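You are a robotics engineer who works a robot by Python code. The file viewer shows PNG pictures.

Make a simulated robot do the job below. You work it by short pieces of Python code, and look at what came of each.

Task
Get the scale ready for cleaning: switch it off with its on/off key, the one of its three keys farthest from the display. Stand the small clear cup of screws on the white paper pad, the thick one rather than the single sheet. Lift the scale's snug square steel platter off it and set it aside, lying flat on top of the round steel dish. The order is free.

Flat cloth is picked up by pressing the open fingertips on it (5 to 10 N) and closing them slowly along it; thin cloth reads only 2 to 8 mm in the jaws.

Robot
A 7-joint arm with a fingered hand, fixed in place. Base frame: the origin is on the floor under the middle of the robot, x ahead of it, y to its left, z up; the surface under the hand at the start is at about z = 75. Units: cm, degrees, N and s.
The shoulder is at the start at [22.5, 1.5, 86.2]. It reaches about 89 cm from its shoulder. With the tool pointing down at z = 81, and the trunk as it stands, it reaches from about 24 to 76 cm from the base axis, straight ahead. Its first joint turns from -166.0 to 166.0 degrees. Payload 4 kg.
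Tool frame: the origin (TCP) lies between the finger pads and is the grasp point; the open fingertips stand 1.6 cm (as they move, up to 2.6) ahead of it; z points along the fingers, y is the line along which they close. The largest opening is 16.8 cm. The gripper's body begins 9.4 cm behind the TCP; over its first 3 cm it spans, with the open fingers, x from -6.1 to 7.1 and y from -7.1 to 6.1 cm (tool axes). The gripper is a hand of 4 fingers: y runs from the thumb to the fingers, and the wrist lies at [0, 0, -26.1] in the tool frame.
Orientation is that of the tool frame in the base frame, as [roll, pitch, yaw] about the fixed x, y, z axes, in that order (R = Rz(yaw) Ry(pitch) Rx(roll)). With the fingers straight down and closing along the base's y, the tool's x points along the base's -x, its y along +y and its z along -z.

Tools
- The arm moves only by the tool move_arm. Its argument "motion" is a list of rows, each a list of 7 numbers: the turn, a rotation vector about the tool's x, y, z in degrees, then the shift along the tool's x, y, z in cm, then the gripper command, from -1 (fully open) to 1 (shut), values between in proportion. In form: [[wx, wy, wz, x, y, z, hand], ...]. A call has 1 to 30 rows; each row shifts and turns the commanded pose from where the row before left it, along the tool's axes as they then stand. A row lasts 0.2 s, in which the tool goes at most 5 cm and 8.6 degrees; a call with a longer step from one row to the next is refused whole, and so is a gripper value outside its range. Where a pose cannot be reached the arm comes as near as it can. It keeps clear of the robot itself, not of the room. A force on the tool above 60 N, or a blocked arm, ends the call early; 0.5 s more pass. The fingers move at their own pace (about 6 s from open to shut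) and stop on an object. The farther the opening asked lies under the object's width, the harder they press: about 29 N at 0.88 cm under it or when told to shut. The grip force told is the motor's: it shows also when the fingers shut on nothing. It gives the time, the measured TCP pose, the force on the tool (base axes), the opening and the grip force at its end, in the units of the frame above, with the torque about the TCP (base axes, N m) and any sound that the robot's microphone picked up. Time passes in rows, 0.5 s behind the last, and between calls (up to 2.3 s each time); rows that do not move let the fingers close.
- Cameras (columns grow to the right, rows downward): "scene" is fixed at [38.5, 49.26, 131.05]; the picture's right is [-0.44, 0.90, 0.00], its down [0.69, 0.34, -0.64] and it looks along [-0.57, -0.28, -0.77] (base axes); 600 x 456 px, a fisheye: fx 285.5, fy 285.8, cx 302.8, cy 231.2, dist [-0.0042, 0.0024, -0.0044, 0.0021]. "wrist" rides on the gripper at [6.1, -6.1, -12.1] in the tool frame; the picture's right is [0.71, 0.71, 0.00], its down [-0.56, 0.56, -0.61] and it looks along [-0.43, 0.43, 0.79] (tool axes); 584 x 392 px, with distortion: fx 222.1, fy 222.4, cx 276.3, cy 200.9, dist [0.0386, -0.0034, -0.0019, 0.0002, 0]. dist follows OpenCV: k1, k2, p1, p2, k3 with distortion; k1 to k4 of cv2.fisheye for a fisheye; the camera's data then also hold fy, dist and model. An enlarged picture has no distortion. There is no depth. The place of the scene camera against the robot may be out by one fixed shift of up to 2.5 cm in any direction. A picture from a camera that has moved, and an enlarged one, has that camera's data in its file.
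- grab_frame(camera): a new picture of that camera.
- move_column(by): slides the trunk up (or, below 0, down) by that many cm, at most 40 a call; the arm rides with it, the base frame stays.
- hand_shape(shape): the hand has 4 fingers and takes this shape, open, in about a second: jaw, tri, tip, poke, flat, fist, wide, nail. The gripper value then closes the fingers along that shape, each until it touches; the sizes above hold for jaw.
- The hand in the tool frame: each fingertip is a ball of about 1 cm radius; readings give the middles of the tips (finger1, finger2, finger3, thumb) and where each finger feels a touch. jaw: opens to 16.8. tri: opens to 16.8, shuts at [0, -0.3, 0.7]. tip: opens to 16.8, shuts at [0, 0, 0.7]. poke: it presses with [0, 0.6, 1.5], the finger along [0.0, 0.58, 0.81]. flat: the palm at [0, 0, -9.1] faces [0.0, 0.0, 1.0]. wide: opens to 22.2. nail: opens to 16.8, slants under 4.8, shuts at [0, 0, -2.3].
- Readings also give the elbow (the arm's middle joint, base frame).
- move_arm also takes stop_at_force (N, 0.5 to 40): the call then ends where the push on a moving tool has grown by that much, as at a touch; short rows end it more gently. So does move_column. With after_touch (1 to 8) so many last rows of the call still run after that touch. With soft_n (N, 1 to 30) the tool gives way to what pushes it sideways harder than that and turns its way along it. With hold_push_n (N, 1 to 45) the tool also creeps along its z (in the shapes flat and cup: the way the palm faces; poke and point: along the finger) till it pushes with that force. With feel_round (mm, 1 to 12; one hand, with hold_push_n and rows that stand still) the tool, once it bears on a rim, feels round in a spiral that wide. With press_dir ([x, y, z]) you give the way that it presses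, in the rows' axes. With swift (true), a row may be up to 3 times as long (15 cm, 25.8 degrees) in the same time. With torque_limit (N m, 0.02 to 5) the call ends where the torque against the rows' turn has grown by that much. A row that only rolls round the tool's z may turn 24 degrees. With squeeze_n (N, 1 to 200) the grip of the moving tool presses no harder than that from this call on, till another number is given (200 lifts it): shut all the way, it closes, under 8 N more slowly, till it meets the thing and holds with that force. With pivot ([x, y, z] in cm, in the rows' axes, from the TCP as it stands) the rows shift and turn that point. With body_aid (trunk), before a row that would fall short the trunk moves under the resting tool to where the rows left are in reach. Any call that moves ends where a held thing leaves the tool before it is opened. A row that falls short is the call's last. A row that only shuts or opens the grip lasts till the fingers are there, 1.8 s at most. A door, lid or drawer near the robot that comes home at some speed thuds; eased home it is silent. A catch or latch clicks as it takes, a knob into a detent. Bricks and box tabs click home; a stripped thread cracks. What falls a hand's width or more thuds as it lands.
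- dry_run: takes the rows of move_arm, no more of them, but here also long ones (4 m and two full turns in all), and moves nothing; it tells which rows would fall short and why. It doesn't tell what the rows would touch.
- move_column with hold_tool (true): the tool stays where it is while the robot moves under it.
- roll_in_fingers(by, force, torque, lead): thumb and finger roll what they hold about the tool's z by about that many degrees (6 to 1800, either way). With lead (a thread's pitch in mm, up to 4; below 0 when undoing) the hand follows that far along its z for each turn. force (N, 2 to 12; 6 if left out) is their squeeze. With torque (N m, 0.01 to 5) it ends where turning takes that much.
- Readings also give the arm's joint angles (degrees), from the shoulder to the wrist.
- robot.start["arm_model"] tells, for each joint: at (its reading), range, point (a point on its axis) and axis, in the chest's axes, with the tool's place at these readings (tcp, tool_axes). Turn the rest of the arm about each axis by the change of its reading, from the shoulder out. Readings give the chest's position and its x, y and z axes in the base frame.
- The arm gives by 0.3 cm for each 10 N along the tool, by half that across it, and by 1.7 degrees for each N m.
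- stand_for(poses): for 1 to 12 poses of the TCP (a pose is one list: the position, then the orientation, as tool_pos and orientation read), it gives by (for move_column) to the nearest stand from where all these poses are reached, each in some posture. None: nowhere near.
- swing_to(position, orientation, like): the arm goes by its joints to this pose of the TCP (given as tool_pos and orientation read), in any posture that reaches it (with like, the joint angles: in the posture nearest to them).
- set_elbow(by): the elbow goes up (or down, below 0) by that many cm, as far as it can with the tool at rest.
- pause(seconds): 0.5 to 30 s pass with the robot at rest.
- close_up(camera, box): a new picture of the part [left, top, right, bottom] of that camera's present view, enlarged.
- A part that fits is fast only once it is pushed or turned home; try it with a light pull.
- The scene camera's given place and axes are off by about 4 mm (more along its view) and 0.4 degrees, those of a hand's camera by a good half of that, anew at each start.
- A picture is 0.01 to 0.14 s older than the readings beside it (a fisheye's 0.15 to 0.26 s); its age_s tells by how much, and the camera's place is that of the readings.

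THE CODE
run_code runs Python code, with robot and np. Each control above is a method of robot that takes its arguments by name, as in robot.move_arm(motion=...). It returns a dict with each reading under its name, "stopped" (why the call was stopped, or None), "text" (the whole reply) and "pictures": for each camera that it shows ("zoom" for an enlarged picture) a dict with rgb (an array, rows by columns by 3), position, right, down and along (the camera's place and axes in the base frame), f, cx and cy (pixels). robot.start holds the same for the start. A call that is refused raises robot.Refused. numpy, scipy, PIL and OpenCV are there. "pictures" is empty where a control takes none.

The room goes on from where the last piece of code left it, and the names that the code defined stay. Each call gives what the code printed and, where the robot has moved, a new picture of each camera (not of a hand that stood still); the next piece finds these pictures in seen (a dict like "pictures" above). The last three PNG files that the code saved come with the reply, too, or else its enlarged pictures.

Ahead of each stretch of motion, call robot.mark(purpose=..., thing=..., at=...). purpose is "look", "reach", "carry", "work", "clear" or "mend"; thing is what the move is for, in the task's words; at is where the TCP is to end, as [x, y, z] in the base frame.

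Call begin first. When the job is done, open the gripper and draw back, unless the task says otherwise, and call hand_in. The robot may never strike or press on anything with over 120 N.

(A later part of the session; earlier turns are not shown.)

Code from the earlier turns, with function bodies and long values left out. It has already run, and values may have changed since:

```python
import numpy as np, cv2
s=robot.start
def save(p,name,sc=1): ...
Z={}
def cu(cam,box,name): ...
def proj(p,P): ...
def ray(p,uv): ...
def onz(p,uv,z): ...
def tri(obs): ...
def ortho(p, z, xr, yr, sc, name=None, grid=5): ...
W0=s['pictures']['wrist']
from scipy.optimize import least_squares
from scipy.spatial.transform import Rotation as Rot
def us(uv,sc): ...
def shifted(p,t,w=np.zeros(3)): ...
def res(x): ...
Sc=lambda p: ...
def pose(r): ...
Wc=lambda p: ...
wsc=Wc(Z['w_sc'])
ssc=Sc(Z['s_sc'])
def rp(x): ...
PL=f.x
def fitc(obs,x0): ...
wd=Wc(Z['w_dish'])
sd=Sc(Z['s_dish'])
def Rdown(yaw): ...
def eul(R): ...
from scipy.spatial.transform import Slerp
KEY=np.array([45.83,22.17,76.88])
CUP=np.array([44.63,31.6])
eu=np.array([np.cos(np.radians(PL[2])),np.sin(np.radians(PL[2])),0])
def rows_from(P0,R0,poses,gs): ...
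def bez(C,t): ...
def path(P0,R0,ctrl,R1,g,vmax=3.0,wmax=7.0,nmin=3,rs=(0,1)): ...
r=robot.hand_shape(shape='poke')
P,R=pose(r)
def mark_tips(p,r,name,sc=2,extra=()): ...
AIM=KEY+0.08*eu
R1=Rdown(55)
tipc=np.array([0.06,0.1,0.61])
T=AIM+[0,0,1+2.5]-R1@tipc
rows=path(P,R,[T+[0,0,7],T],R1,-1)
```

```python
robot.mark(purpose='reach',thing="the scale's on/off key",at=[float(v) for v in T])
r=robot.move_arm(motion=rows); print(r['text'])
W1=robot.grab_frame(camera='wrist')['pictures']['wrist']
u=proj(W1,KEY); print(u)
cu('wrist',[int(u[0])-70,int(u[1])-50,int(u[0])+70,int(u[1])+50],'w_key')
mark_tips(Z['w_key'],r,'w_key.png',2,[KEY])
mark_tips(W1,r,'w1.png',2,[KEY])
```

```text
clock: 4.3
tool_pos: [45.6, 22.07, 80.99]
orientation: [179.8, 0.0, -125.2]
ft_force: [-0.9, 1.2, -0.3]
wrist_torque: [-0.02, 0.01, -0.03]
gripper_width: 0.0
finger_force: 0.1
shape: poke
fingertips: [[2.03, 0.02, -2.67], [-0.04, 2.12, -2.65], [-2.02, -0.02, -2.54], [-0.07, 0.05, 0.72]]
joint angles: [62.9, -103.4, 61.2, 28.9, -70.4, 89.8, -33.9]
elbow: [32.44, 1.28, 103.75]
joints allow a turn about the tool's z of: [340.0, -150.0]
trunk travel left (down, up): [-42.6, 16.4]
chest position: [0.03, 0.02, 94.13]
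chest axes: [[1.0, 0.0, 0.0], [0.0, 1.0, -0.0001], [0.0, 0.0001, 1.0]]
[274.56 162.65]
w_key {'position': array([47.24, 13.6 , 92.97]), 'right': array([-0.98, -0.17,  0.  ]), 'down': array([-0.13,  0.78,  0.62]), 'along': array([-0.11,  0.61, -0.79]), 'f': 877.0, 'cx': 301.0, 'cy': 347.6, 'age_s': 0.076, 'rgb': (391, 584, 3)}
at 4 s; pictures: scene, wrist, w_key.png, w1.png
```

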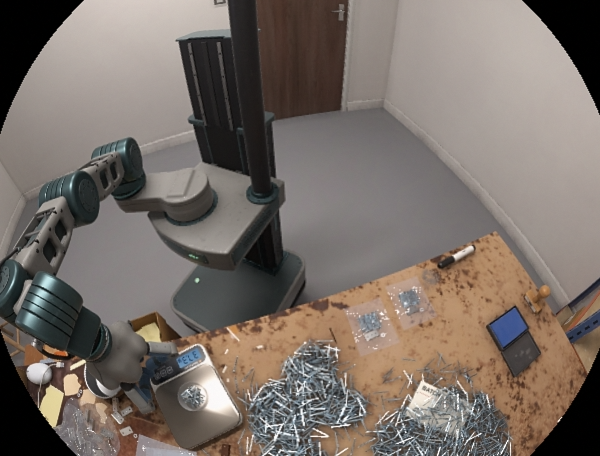

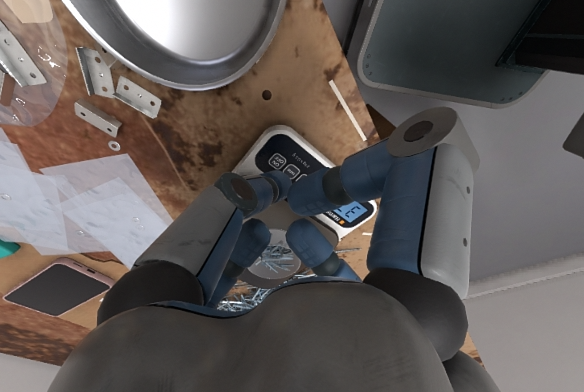

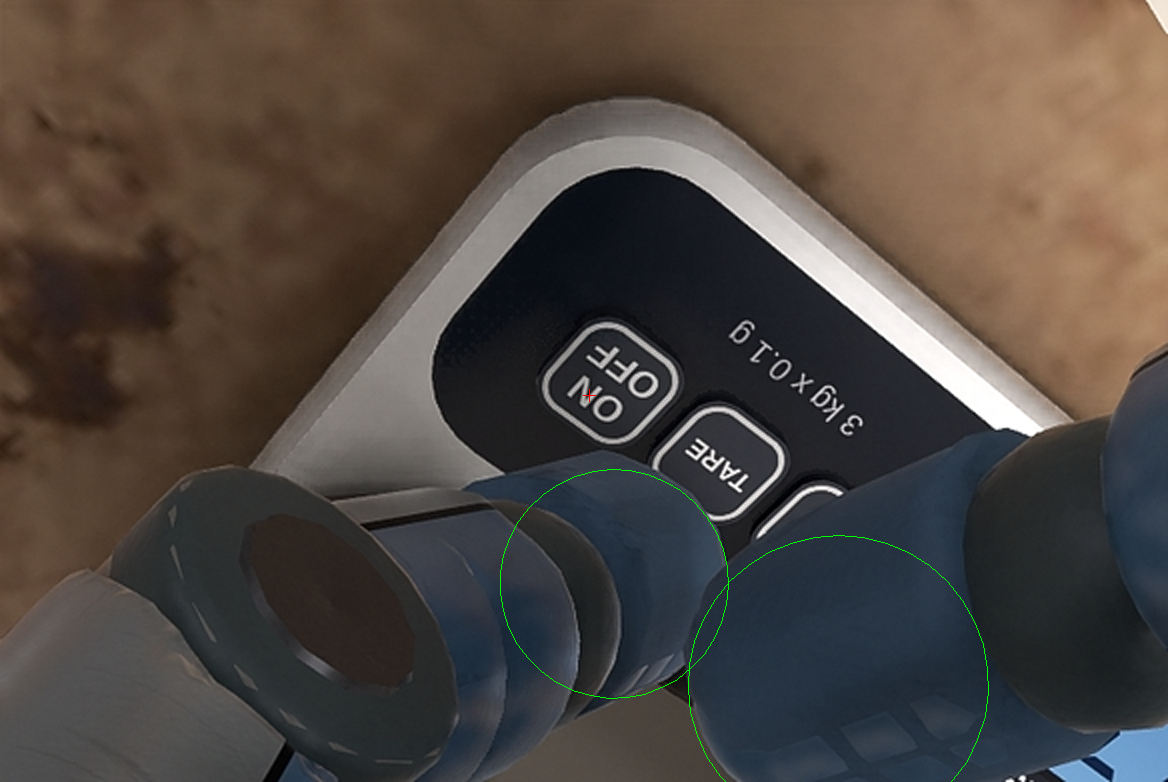

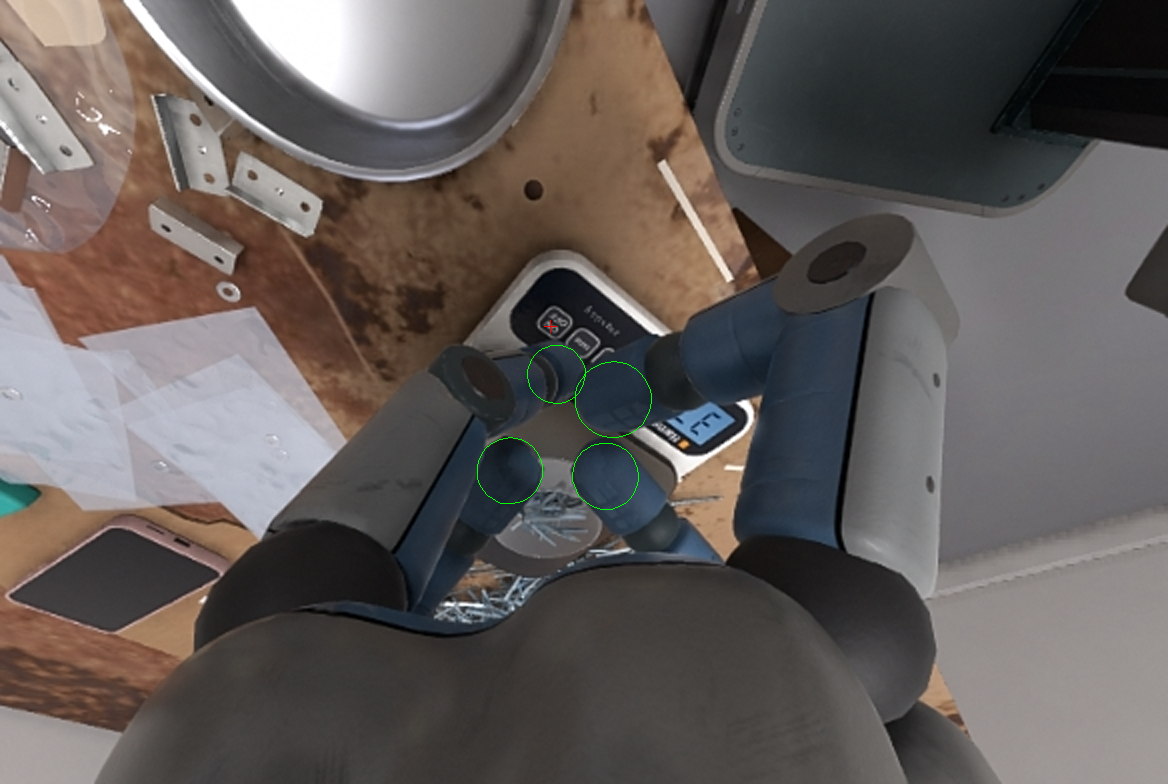

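```python
g=robot.grab_frame(camera='wrist'); print(g['text'])
wk=Z['w_key']
print(tri([(wsc,us((435,321),2.5)),(ssc,us((445,312),2)),(wk,us((610,382),2))]))
print(tri([(Z['w_sc'],us((435,321),2.5)),(wk,us((610,382),2))]))
print(onz(wk,us((610,382),2),76.88),onz(wk,us((718,461),2),76.88))
print('hole',tri([(Z['w_sc'],us((225,186),2.5)),(W1,us((533,189),2))]),onz(W1,us((533,189),2),75))
print('washer',tri([(Z['w_sc'],us((169,756),2.5)),(W1,us((228,291),2))]),onz(W1,us((228,291),2),75))
P,R=pose(r); print('tip',P+R@np.array(r['fingertips'][3]))
print(R.T@(W1['position']-P), R.T@(g['pictures']['wrist']['position']-P), pose(s)[1].T@(W0['position']-pose(s)[0]))
cu('scene',[110,320,230,440],'s_key'); mark_tips(Sc(Z['s_key']),r,'s_key.png',2,[KEY])
```

```text
taken
(array([45.77, 22.11, 76.83]), [0.09441718129431524, 0.07233427796863288, 0.1606828050341963])
(array([45.72, 21.97, 77.09]), [0.09863121045150622, 0.09863121045151152])
[[45.64 21.99 76.88]] [[44.35 22.71 76.88]]
hole (array([47.26, 17.72, 75.28]), [0.0667635301019333, 0.06676353010192734]) [[47.22 17.72 75.  ]]
washer (array([59.32, 23.95, 75.2 ]), [0.14483524789758537, 0.1448352478975865]) [[59.28 23.98 75.  ]]
tip [45.6  22.16 80.27]
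[  5.98  -6.18 -12.  ] [  5.98  -6.18 -12.  ] [  6.14  -6.15 -12.2 ]
s_key {'position': array([ 38.5 ,  49.26, 131.05]), 'right': array([-0.44,  0.9 ,  0.  ]), 'down': array([ 0.69,  0.34, -0.64]), 'along': array([-0.57, -0.28, -0.77]), 'f': 738.9, 'cx': 789.1, 'cy': -243.3, 'age_s': 0.174, 'rgb': (600, 600, 3)}
at 4 s; pictures: s_key.png
```

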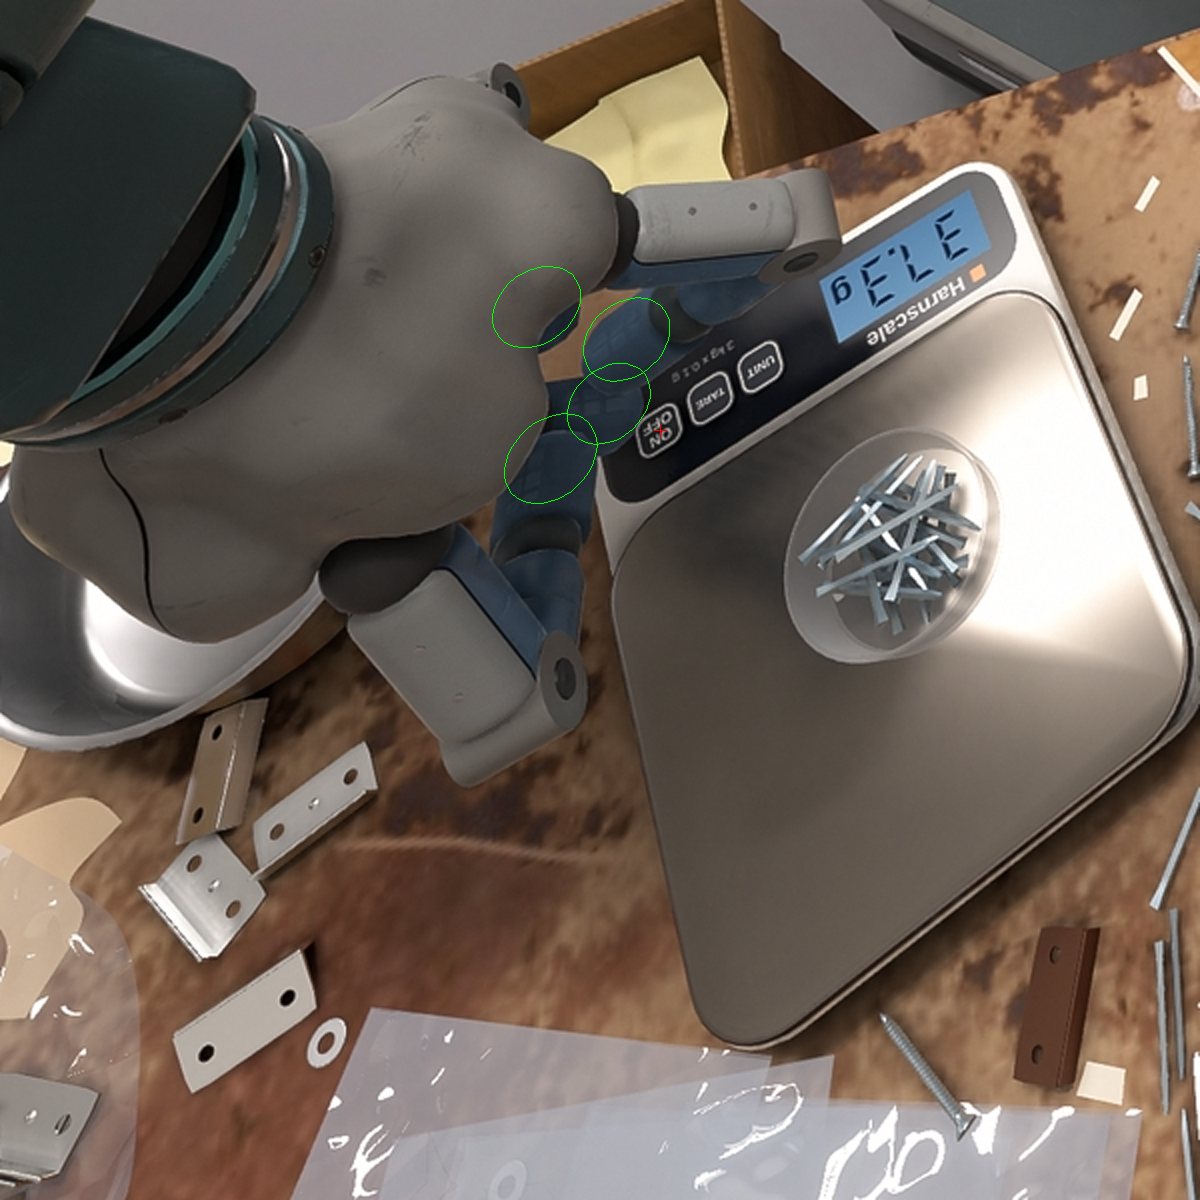

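```python
print(robot.dry_run(motion=[[0,0,0,0,0,0,-1]])['text'])
def shifts(R,ds,g): return [[0,0,0,*[float(v) for v in R.T@np.array(d,float)],g] for d in ds]
ds=[[0.04,-0.05,-0.5],[0.04,-0.05,-0.5],[0.04,-0.05,-0.4],[0,0,-0.3]]+[[0,0,-0.12]]*13
robot.mark(purpose='work',thing="the scale's on/off key",at=[45.75,22.0,78.4])
r=robot.move_arm(motion=shifts(R,ds,-1),stop_at_force=4); print(r['text'])
P,R=pose(r); print('tip',P+R@np.array(r['fingertips'][3]))
cu('scene',[130,330,220,420],'s_key'); mark_tips(Sc(Z['s_key']),r,'s_key.png',1.5,[KEY])
```

```text
every row is in reach
fingertips at the last pose, as now bent (base frame): [[44.6, 20.4, 83.7], [44.1, 23.3, 83.8], [47.0, 23.8, 83.7], [45.8, 22.1, 80.4]]
clock: 7.4
tool_pos: [45.89, 21.94, 78.63]
orientation: [179.9, 0.1, -124.8]
ft_force: [-0.9, 0.8, 1.0]
wrist_torque: [0.0, -0.01, -0.01]
gripper_width: 0.0
finger_force: 0.0
shape: poke
fingertips: [[2.03, 0.02, -2.67], [-0.04, 2.12, -2.65], [-2.02, -0.02, -2.54], [-0.01, -0.03, 0.6]]
touch: [-, -, -, [0.11, 0.02, 1.7]]
joint angles: [66.4, -106.5, 66.1, 24.0, -67.9, 89.7, -37.2]
elbow: [32.41, 0.96, 100.78]
joints allow a turn about the tool's z of: [340.0, -150.0]
trunk travel left (down, up): [-42.2, 16.8]
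chest position: [0.02, 0.08, 93.76]
chest axes: [[1.0, 0.0001, 0.0001], [-0.0001, 1.0, 0.0], [-0.0001, 0.0, 1.0]]
heard: click
stopped in row 13: the force on the tool changed by as much as was asked; the commanded pose now lies on the row's line, as far along as the tool got
tip [45.92 21.93 78.03]
s_key {'position': array([ 38.5 ,  49.26, 131.05]), 'right': array([-0.44,  0.9 ,  0.  ]), 'down': array([ 0.69,  0.34, -0.64]), 'along': array([-0.57, -0.28, -0.77]), 'f': 1080.4, 'cx': 926.8, 'cy': -401.7, 'age_s': 0.158, 'rgb': (600, 600, 3)}
at 7 s; pictures: scene, wrist, s_key.png
```

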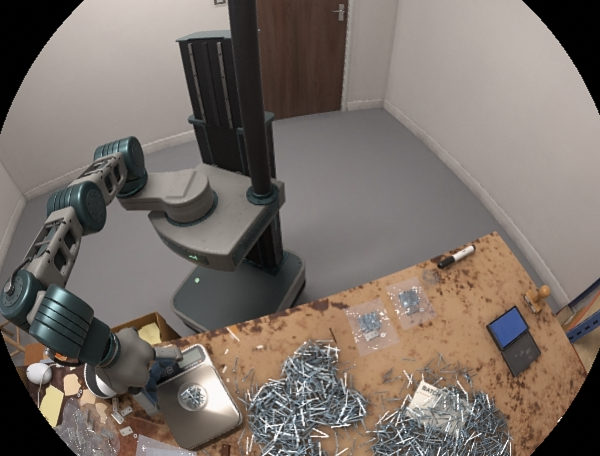

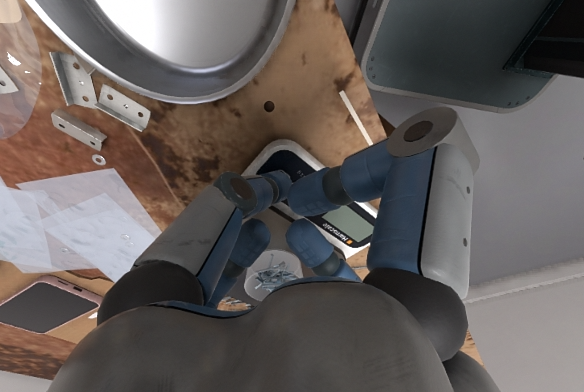

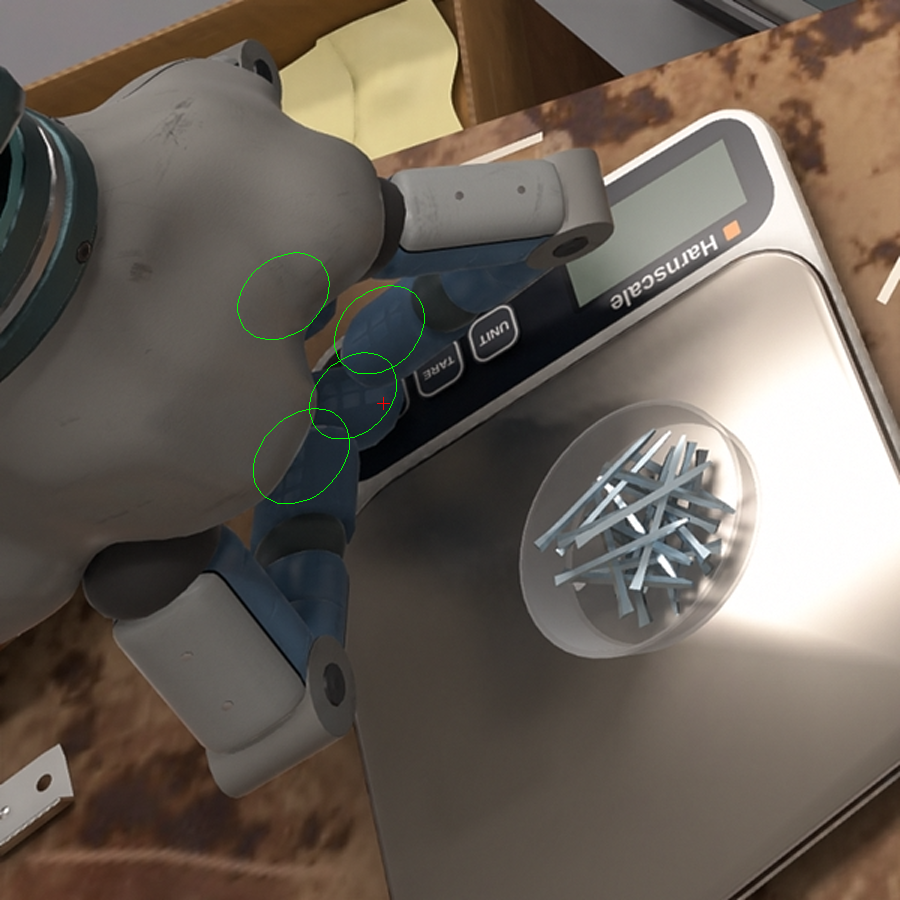

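```python
def Rtilt(yaw,t):  # fingers lean outward toward azimuth yaw
    ax=np.array([np.sin(np.radians(yaw)),-np.cos(np.radians(yaw)),0])
    return Rot.from_rotvec(np.radians(t)*ax).as_matrix()@Rdown(yaw)
print(Rtilt(60,10)[:,2])
for t in (8,12,16):
    Rg=Rtilt(62,t); Rp=Rtilt(70,t)
    ps=[(P+[0,0,6],R),(np.r_[CUP,87],Rg),(np.r_[CUP,80.2],Rg),(np.r_[CUP,86],Rg),(np.array([36,51,86]),Rtilt(66,t)),(np.array([27.7,70.5,84]),Rp),(np.array([27.7,70.5,78.5]),Rp)]
    print(t,robot.dry_run(motion=rows_from(P,R,ps,[-1]*len(ps)))['text'])
```

```text
[ 0.09  0.15 -0.98]
8 would fall short: row 6 (row 6: the arm can't take that pose from this posture; short by 1.2 cm and 0.0 degrees; another posture of the arm reaches the last pose; with body_aid the robot looks for a place from which the rows are in reach)
fingertips at the last pose, as now bent (base frame): [[27.0, 68.2, 80.7], [25.8, 70.9, 81.1], [28.5, 72.2, 81.3], [27.9, 70.6, 77.8]]
12 every row is in reach
fingertips at the last pose, as now bent (base frame): [[27.0, 68.1, 80.5], [25.7, 70.8, 81.1], [28.4, 72.0, 81.4], [27.9, 70.7, 77.8]]
16 every row is in reach
fingertips at the last pose, as now bent (base frame): [[26.9, 68.0, 80.4], [25.7, 70.6, 81.0], [28.3, 71.8, 81.5], [27.9, 70.7, 77.9]]
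at 7 s; pictures: scene, wrist
```

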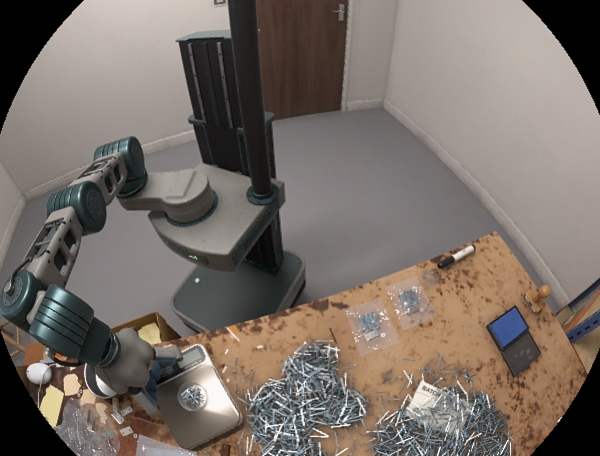

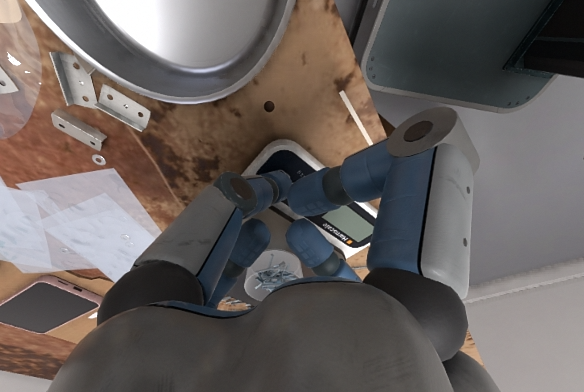

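```python
Rg=Rtilt(62,12)
G=np.r_[CUP-[0.05,0.05],79.2]      # where the two tip centres should be
T=G-1.3*Rg[:,2]+[0,0,5.5]
robot.mark(purpose='reach',thing='the small clear cup of screws',at=[float(v) for v in T])
rows=path(P,R,[P+[0,0,6],P+[0,1,8],T],Rg,-1,vmax=2.5,rs=(0.15,1))
r=robot.move_arm(motion=rows); print(r['text'])
r=robot.hand_shape(shape='tip'); print(r['text']); print(T)
```

```text
clock: 9.7
tool_pos: [44.54, 31.2, 85.81]
orientation: [179.9, 11.9, -118.0]
ft_force: [0.7, 0.8, 0.5]
wrist_torque: [0.01, 0.02, -0.01]
gripper_width: 0.0
finger_force: 0.1
shape: poke
fingertips: [[2.03, 0.02, -2.67], [-0.04, 2.12, -2.65], [-2.02, -0.02, -2.54], [0.01, 0.0, 0.64]]
joint angles: [56.5, -104.7, 60.5, 19.3, -65.1, 86.8, -38.4]
elbow: [31.7, 4.5, 103.48]
joints allow a turn about the tool's z of: [260.0, -150.0]
trunk travel left (down, up): [-42.2, 16.8]
chest position: [0.03, 0.08, 93.76]
chest axes: [[1.0, 0.0, 0.0], [0.0, 1.0, -0.0001], [0.0, 0.0001, 1.0]]
clock: 10.6
tool_pos: [44.54, 31.2, 85.83]
orientation: [179.9, 12.0, -118.0]
ft_force: [0.2, 0.1, -0.2]
wrist_torque: [-0.02, 0.03, -0.02]
gripper_width: 16.55
finger_force: 0.1
shape: tip
fingertips: [[11.93, -0.01, -0.87], [0.0, 9.01, 0.67], [-11.81, 0.0, -0.89], [-0.02, -9.02, 0.86]]
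joint angles: [56.6, -104.8, 60.5, 19.2, -65.2, 86.8, -38.4]
elbow: [31.53, 4.59, 103.29]
trunk travel left (down, up): [-42.2, 16.8]
chest position: [0.03, 0.08, 93.76]
chest axes: [[1.0, 0.0, 0.0], [0.0, 1.0, -0.0001], [0.0, 0.0001, 1.0]]
[44.45 31.31 85.97]
at 11 s; pictures: scene, wrist
```

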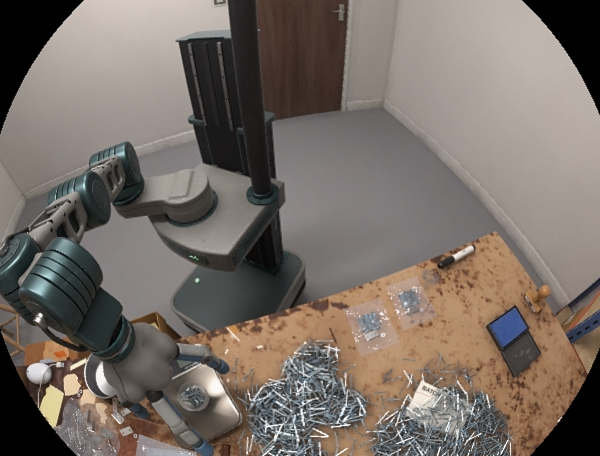

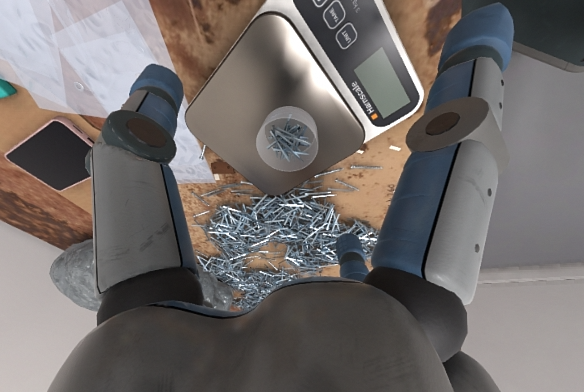

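```python
def circ(c,z,rad):
    th=np.linspace(0,2*np.pi,60); return np.stack([c[0]+rad*np.cos(th),c[1]+rad*np.sin(th),np.full(60,z)],1)
def rsq(c,yaw,a,b,z,rc=2.0):
    pts=[]
    for sx,sy,a0 in((1,1,0),(-1,1,90),(-1,-1,180),(1,-1,270)):
        for t in np.radians(np.linspace(a0,a0+90,8)): pts.append([sx*(a/2-rc)+rc*np.cos(t),sy*(b/2-rc)+rc*np.sin(t),0])
    return np.array(pts)@Rot.from_euler('z',yaw,degrees=True).as_matrix().T+[c[0],c[1],z]
cu('wrist',[175,0,425,205],'w2'); save(Z['w2'],'w2raw.png',2.5)
mark_tips(Z['w2'],r,'w2.png',2.5,[circ(CUP,79.85,2.7),circ(CUP,77.5,2.5),rsq(PL[:2],PL[2],PL[3],PL[4],PL[5])])
cu('wrist',[320,85,390,155],'w2c'); save(Z['w2c'],'w2c.png',2)
```

```text
w2 {'position': array([45.85, 20.74, 96.26]), 'right': array([-0.95, -0.28, -0.15]), 'down': array([-0.3 ,  0.63,  0.72]), 'along': array([-0.11,  0.72, -0.68]), 'f': 438.2, 'cx': 246.8, 'cy': 383.1, 'age_s': 0.094, 'rgb': (391, 584, 3)}
w2c {'position': array([45.85, 20.74, 96.26]), 'right': array([-0.95, -0.28, -0.15]), 'down': array([-0.3 ,  0.63,  0.72]), 'along': array([-0.11,  0.72, -0.68]), 'f': 1261.5, 'cx': -149.5, 'cy': 647.8, 'age_s': 0.094, 'rgb': (391, 584, 3)}
at 11 s; pictures: w2raw.png, w2.png, w2c.png
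```

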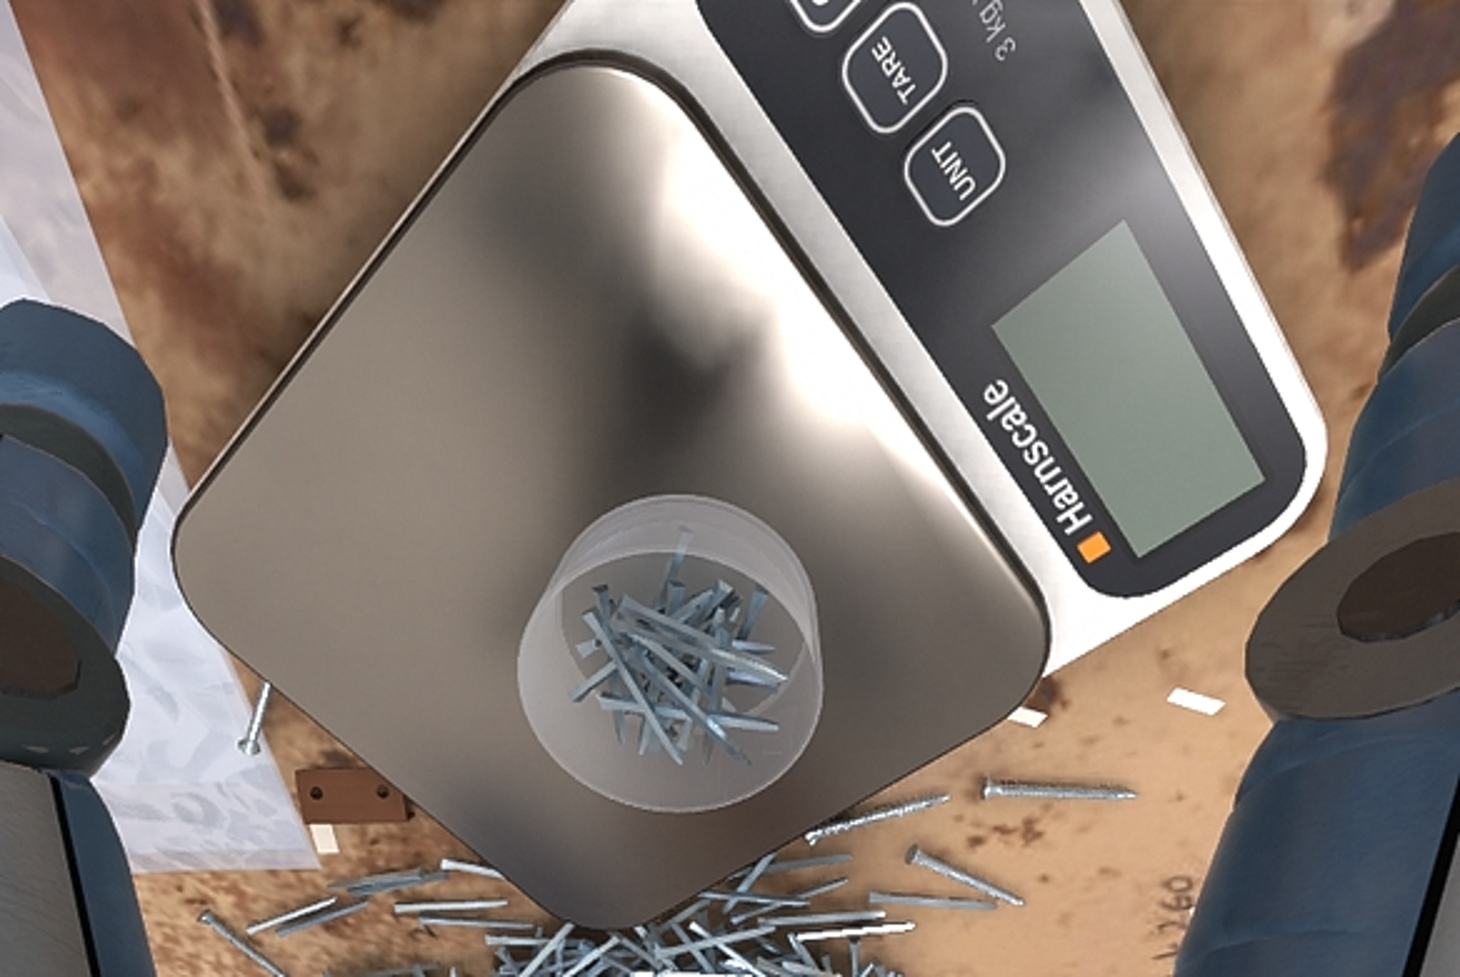

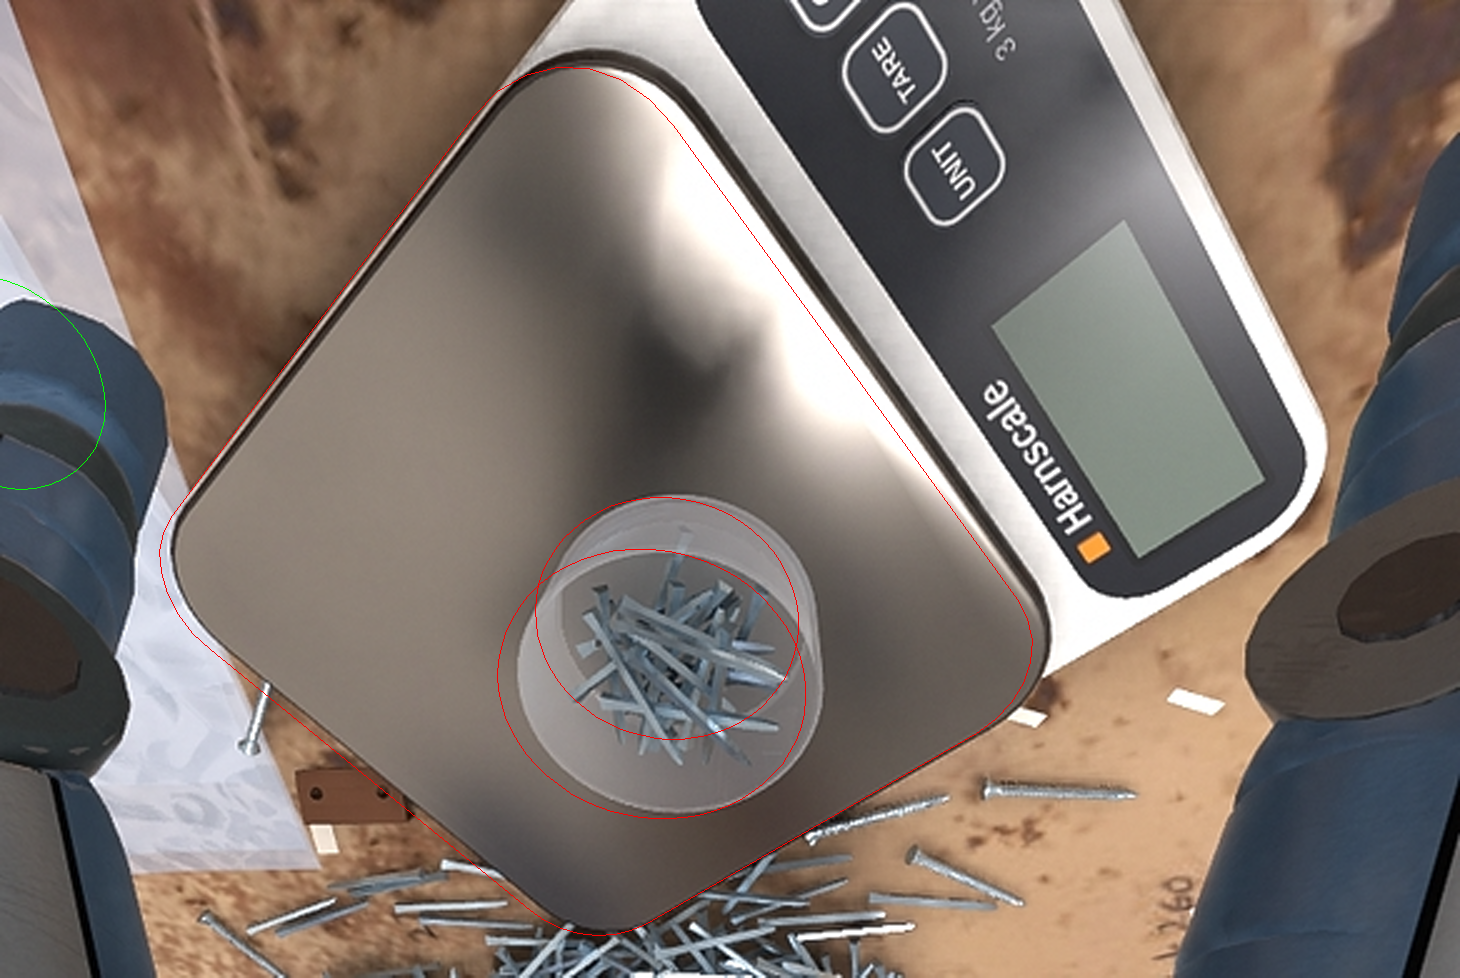

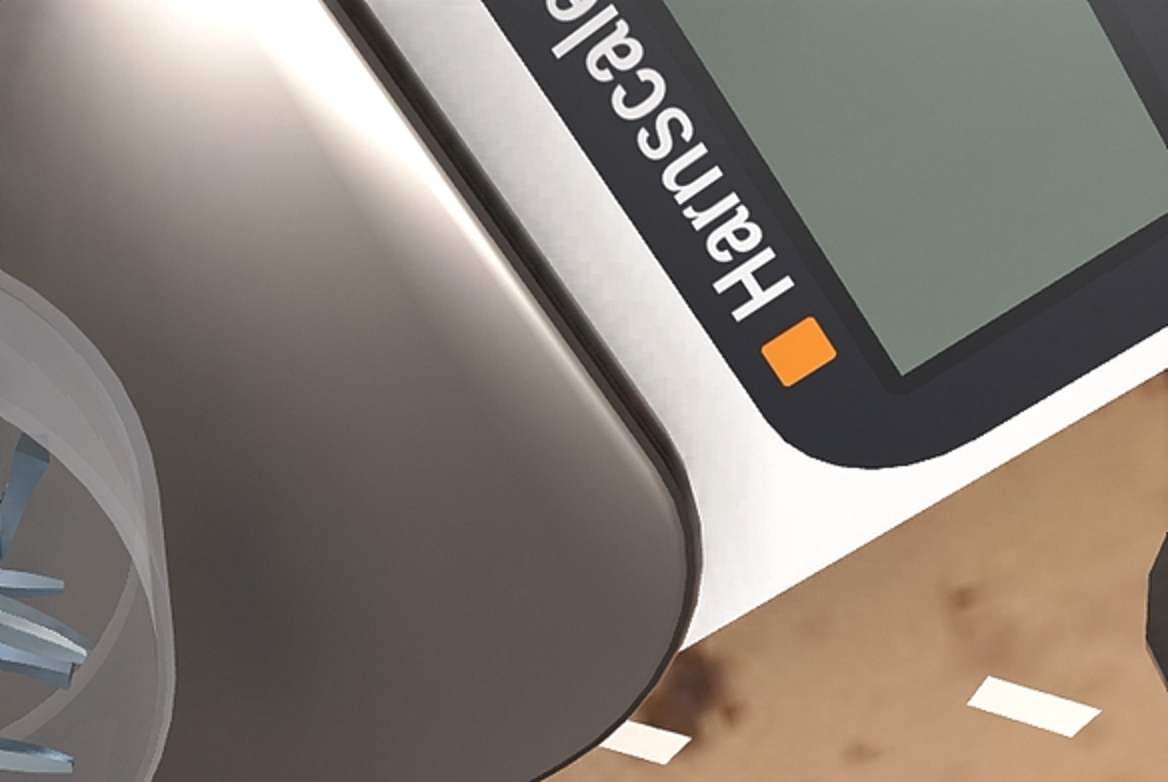

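```python
w2=Z['w2']
pts=onz(w2,us([(517,672),(823,690),(660,548),(680,812),(560,770),(785,775)],2.5),79.87)[:,:2]
f=least_squares(lambda x:np.linalg.norm(pts-x[:2],axis=1)-x[2],[44,31,2.7]); print(f.x,f.fun)
CUP2=0.75*f.x[:2]+0.25*CUP
gv=lambda w: float(1-2*w/16.8)
P,R=pose(r)
G=np.r_[CUP2,79.2]; T=G-1.5*Rg[:,2]
robot.mark(purpose='reach',thing='the small clear cup of screws',at=[float(v) for v in T])
rows=path(P,R,[T+[0,0,2],T],Rg,gv(8.0),nmin=12)
r=robot.move_arm(motion=rows,stop_at_force=6); print(r['text']); print(T)
P,R=pose(r); print([P+R@np.array(t) for t in r['fingertips']])
cu('wrist',[200,120,370,260],'w3'); mark_tips(Z['w3'],r,'w3.png',2,[circ(CUP2,79.87,2.7),circ(CUP2,77.5,2.5)])
```

```text
[44.36 31.41  2.65] [-0.    0.02 -0.02 -0.05  0.04  0.02]
clock: 15.0
tool_pos: [44.25, 31.25, 80.65]
orientation: [179.9, 12.0, -118.1]
ft_force: [0.2, 0.4, 0.5]
wrist_torque: [0.01, 0.03, 0.0]
gripper_width: 7.89
finger_force: 0.1
shape: tip
fingertips: [[12.46, 0.04, -1.17], [0.0, 4.89, 0.68], [-12.39, 0.07, -1.17], [0.03, -4.92, 0.61]]
joint angles: [61.6, -109.5, 72.3, 7.3, -67.4, 86.8, -36.4]
elbow: [31.0, 4.57, 98.31]
joints allow a turn about the tool's z of: [260.0, -150.0]
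trunk travel left (down, up): [-42.2, 16.8]
chest position: [0.04, 0.08, 93.76]
chest axes: [[1.0, 0.0, -0.0001], [0.0, 1.0, -0.0001], [0.0001, 0.0001, 1.0]]
[44.28 31.18 80.67]
[array([38.36, 20.3 , 79.2 ]), array([40.  , 33.68, 79.99]), array([49.78, 41.76, 84.37]), array([48.64, 29.02, 80.04])]
w3 {'position': array([45.69, 20.86, 91.06]), 'right': array([-0.95, -0.28, -0.14]), 'down': array([-0.29,  0.63,  0.72]), 'along': array([-0.11,  0.72, -0.68]), 'f': 624.5, 'cx': 268.0, 'cy': 225.6, 'age_s': 0.081, 'rgb': (391, 584, 3)}
at 15 s; pictures: scene, wrist, w3.png
```

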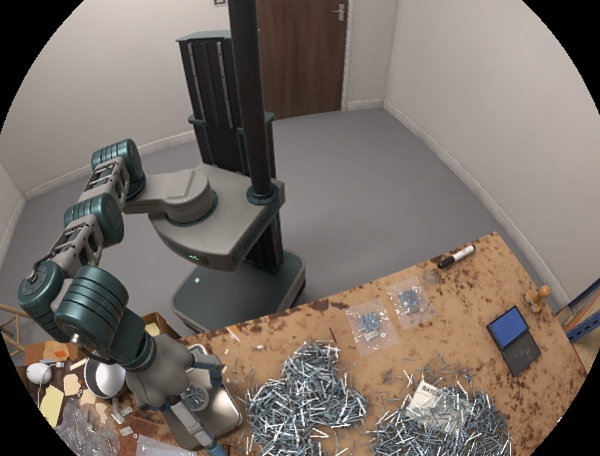

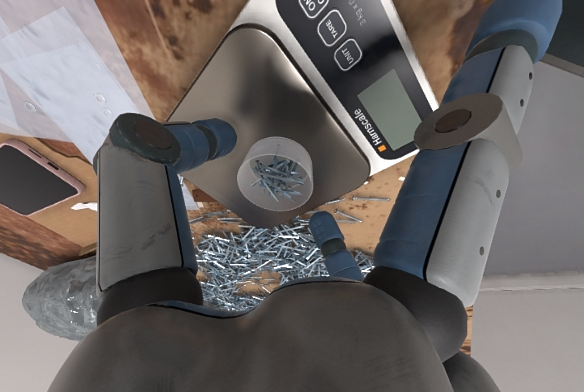

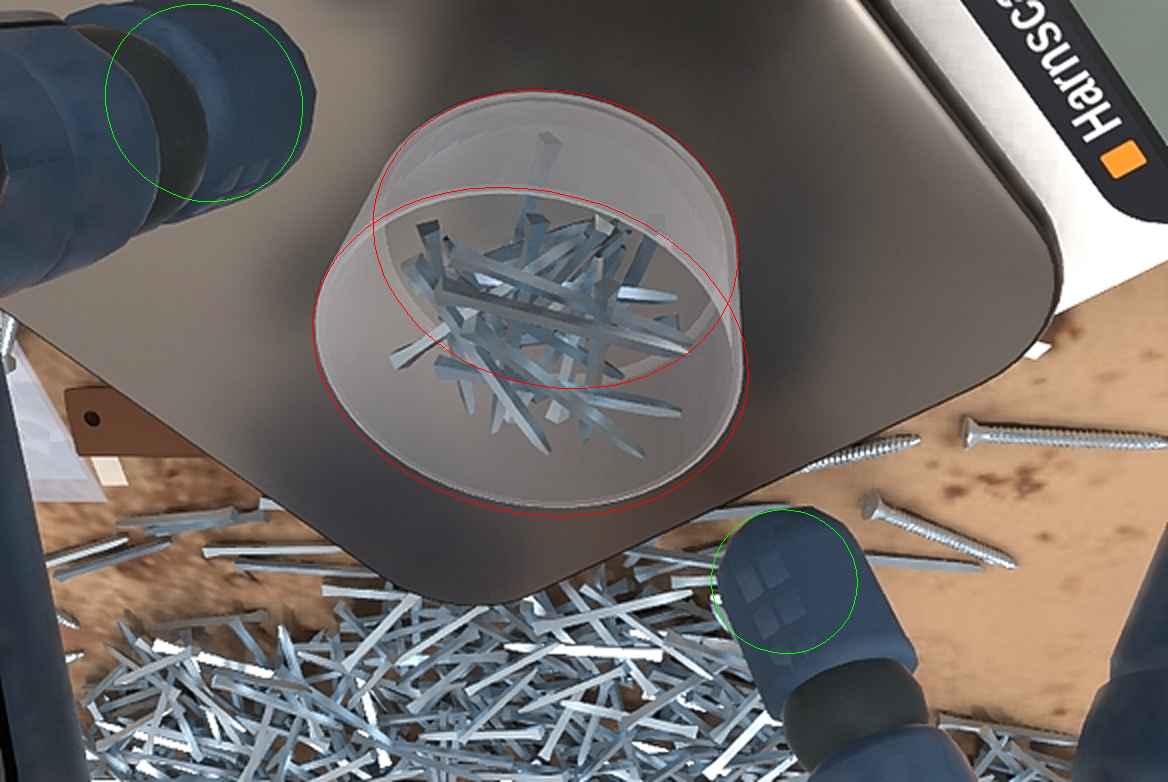

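```python
G=np.r_[CUP2-[0,0.03],79.2]; T=G-0.65*Rg[:,2]
d=(T-P)/3
rows=shifts(R,[d]*3,gv(6.3))+[[0,0,0,0,0,0,1]]*2
robot.mark(purpose='reach',thing='the small clear cup of screws',at=[float(v) for v in T])
r=robot.move_arm(motion=rows,squeeze_n=6); print(r['text']); print(T)
P,R=pose(r); print([P+R@np.array(t) for t in r['fingertips']])
cu('wrist',[200,120,370,260],'w4'); mark_tips(Z['w4'],r,'w4.png',2,[circ(CUP2,79.87,2.7),circ(CUP2,77.5,2.5)])
Pgrasp,Rgrasp=P.copy(),R.copy()
```

```text
clock: 17.6
tool_pos: [44.35, 31.39, 80.01]
orientation: [179.9, 12.0, -118.0]
ft_force: [-0.1, 0.4, 0.1]
mean force: [0.01, -0.27, -0.2]
wrist_torque: [0.01, 0.0, 0.0]
gripper_width: 5.04
finger_force: 6.6
shape: tip
fingertips: [[10.82, -0.01, -0.04], [0.05, 3.42, 0.67], [-10.78, -0.03, -0.13], [-0.03, -3.38, 0.54]]
touch: [-, [0.01, 2.67, 0.58], -, [-0.06, -2.6, 0.62]]
joint angles: [61.3, -109.1, 73.8, 5.8, -67.3, 86.8, -36.6]
elbow: [31.54, 4.64, 97.52]
joints allow a turn about the tool's z of: [260.0, -150.0]
trunk travel left (down, up): [-42.2, 16.8]
chest position: [0.03, 0.08, 93.76]
chest axes: [[1.0, 0.0, 0.0], [0.0, 1.0, -0.0001], [0.0, 0.0001, 1.0]]
[44.36 31.31 79.84]
[array([39.39, 22.03, 77.8 ]), array([41.37, 33.07, 79.35]), array([49.31, 40.66, 82.38]), array([47.4 , 29.93, 79.48])]
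w4 {'position': array([45.85, 21.07, 90.49]), 'right': array([-0.95, -0.28, -0.15]), 'down': array([-0.29,  0.63,  0.72]), 'along': array([-0.11,  0.72, -0.68]), 'f': 624.5, 'cx': 268.0, 'cy': 225.6, 'age_s': 0.089, 'rgb': (391, 584, 3)}
at 18 s; pictures: scene, wrist, w4.png
```

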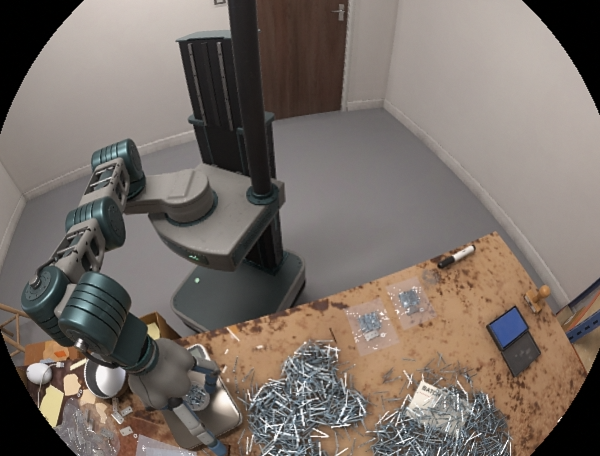

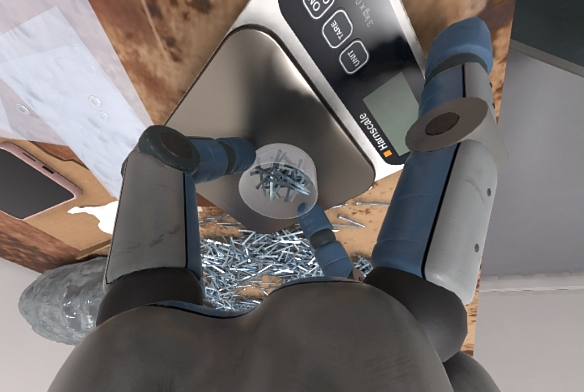

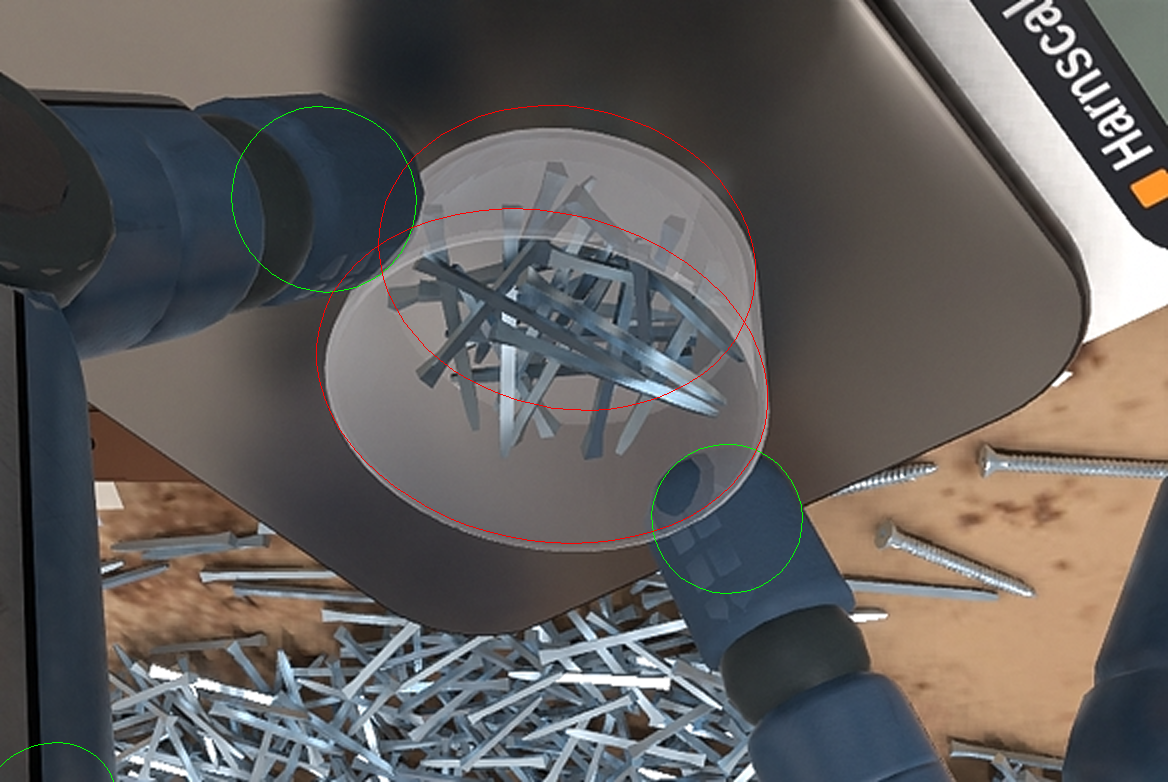

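```python
robot.mark(purpose='carry',thing='the small clear cup of screws',at=[27.7,70.6,78.4])
rows=path(P,R,[P+[0,0,2.5],P+[-0.4,0.9,3.5]],Rg,1,vmax=0.9)
r=robot.move_arm(motion=rows); print(r['text'])
P,R=pose(r); print([P+R@np.array(t) for t in r['fingertips']])
def held(X,P,R,P0=Pgrasp,R0=Rgrasp): return (X-P0)@R0@R.T+P
cu('wrist',[200,120,370,260],'w5'); mark_tips(Z['w5'],r,'w5.png',2,[held(circ(CUP2,79.87,2.7),P,R),held(circ(CUP2,77.5,2.5),P,R)])
cu('scene',[140,340,240,440],'s5'); mark_tips(Sc(Z['s5']),r,'s5.png',1.5,[held(circ(CUP2,79.87,2.7),P,R),held(circ(CUP2,77.5,2.5),P,R)])
```

```text
clock: 19.1
tool_pos: [44.02, 32.39, 83.41]
orientation: [179.9, 11.9, -118.0]
ft_force: [0.3, -0.7, 0.1]
wrist_torque: [0.03, -0.01, 0.02]
gripper_width: 4.99
finger_force: 5.7
shape: tip
fingertips: [[9.83, -0.01, 0.57], [0.05, 3.42, 0.67], [-9.78, -0.01, 0.53], [-0.03, -3.38, 0.54]]
touch: [-, [0.01, 2.72, 0.58], -, [-0.06, -2.59, 0.6]]
joint angles: [56.8, -106.3, 66.2, 13.4, -65.3, 87.1, -36.9]
elbow: [31.59, 5.7, 101.06]
joints allow a turn about the tool's z of: [260.0, -150.0]
trunk travel left (down, up): [-42.2, 16.8]
chest position: [0.03, 0.09, 93.76]
chest axes: [[1.0, 0.0, 0.0], [0.0, 1.0, -0.0002], [0.0, 0.0002, 1.0]]
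[array([39.57, 24.  , 80.83]), array([41.04, 34.07, 82.75]), array([48.57, 40.93, 84.91]), array([47.07, 30.93, 82.88])]
w5 {'position': array([45.5 , 22.09, 93.94]), 'right': array([-0.95, -0.28, -0.14]), 'down': array([-0.29,  0.63,  0.72]), 'along': array([-0.11,  0.72, -0.68]), 'f': 624.5, 'cx': 268.0, 'cy': 225.6, 'age_s': 0.072, 'rgb': (391, 584, 3)}
s5 {'position': array([ 38.5 ,  49.26, 131.05]), 'right': array([-0.44,  0.9 ,  0.  ]), 'down': array([ 0.69,  0.34, -0.64]), 'along': array([-0.57, -0.28, -0.77]), 'f': 923.4, 'cx': 789.4, 'cy': -376.3, 'age_s': 0.171, 'rgb': (600, 600, 3)}
at 19 s; pictures: scene, wrist, w5.png, s5.png
```

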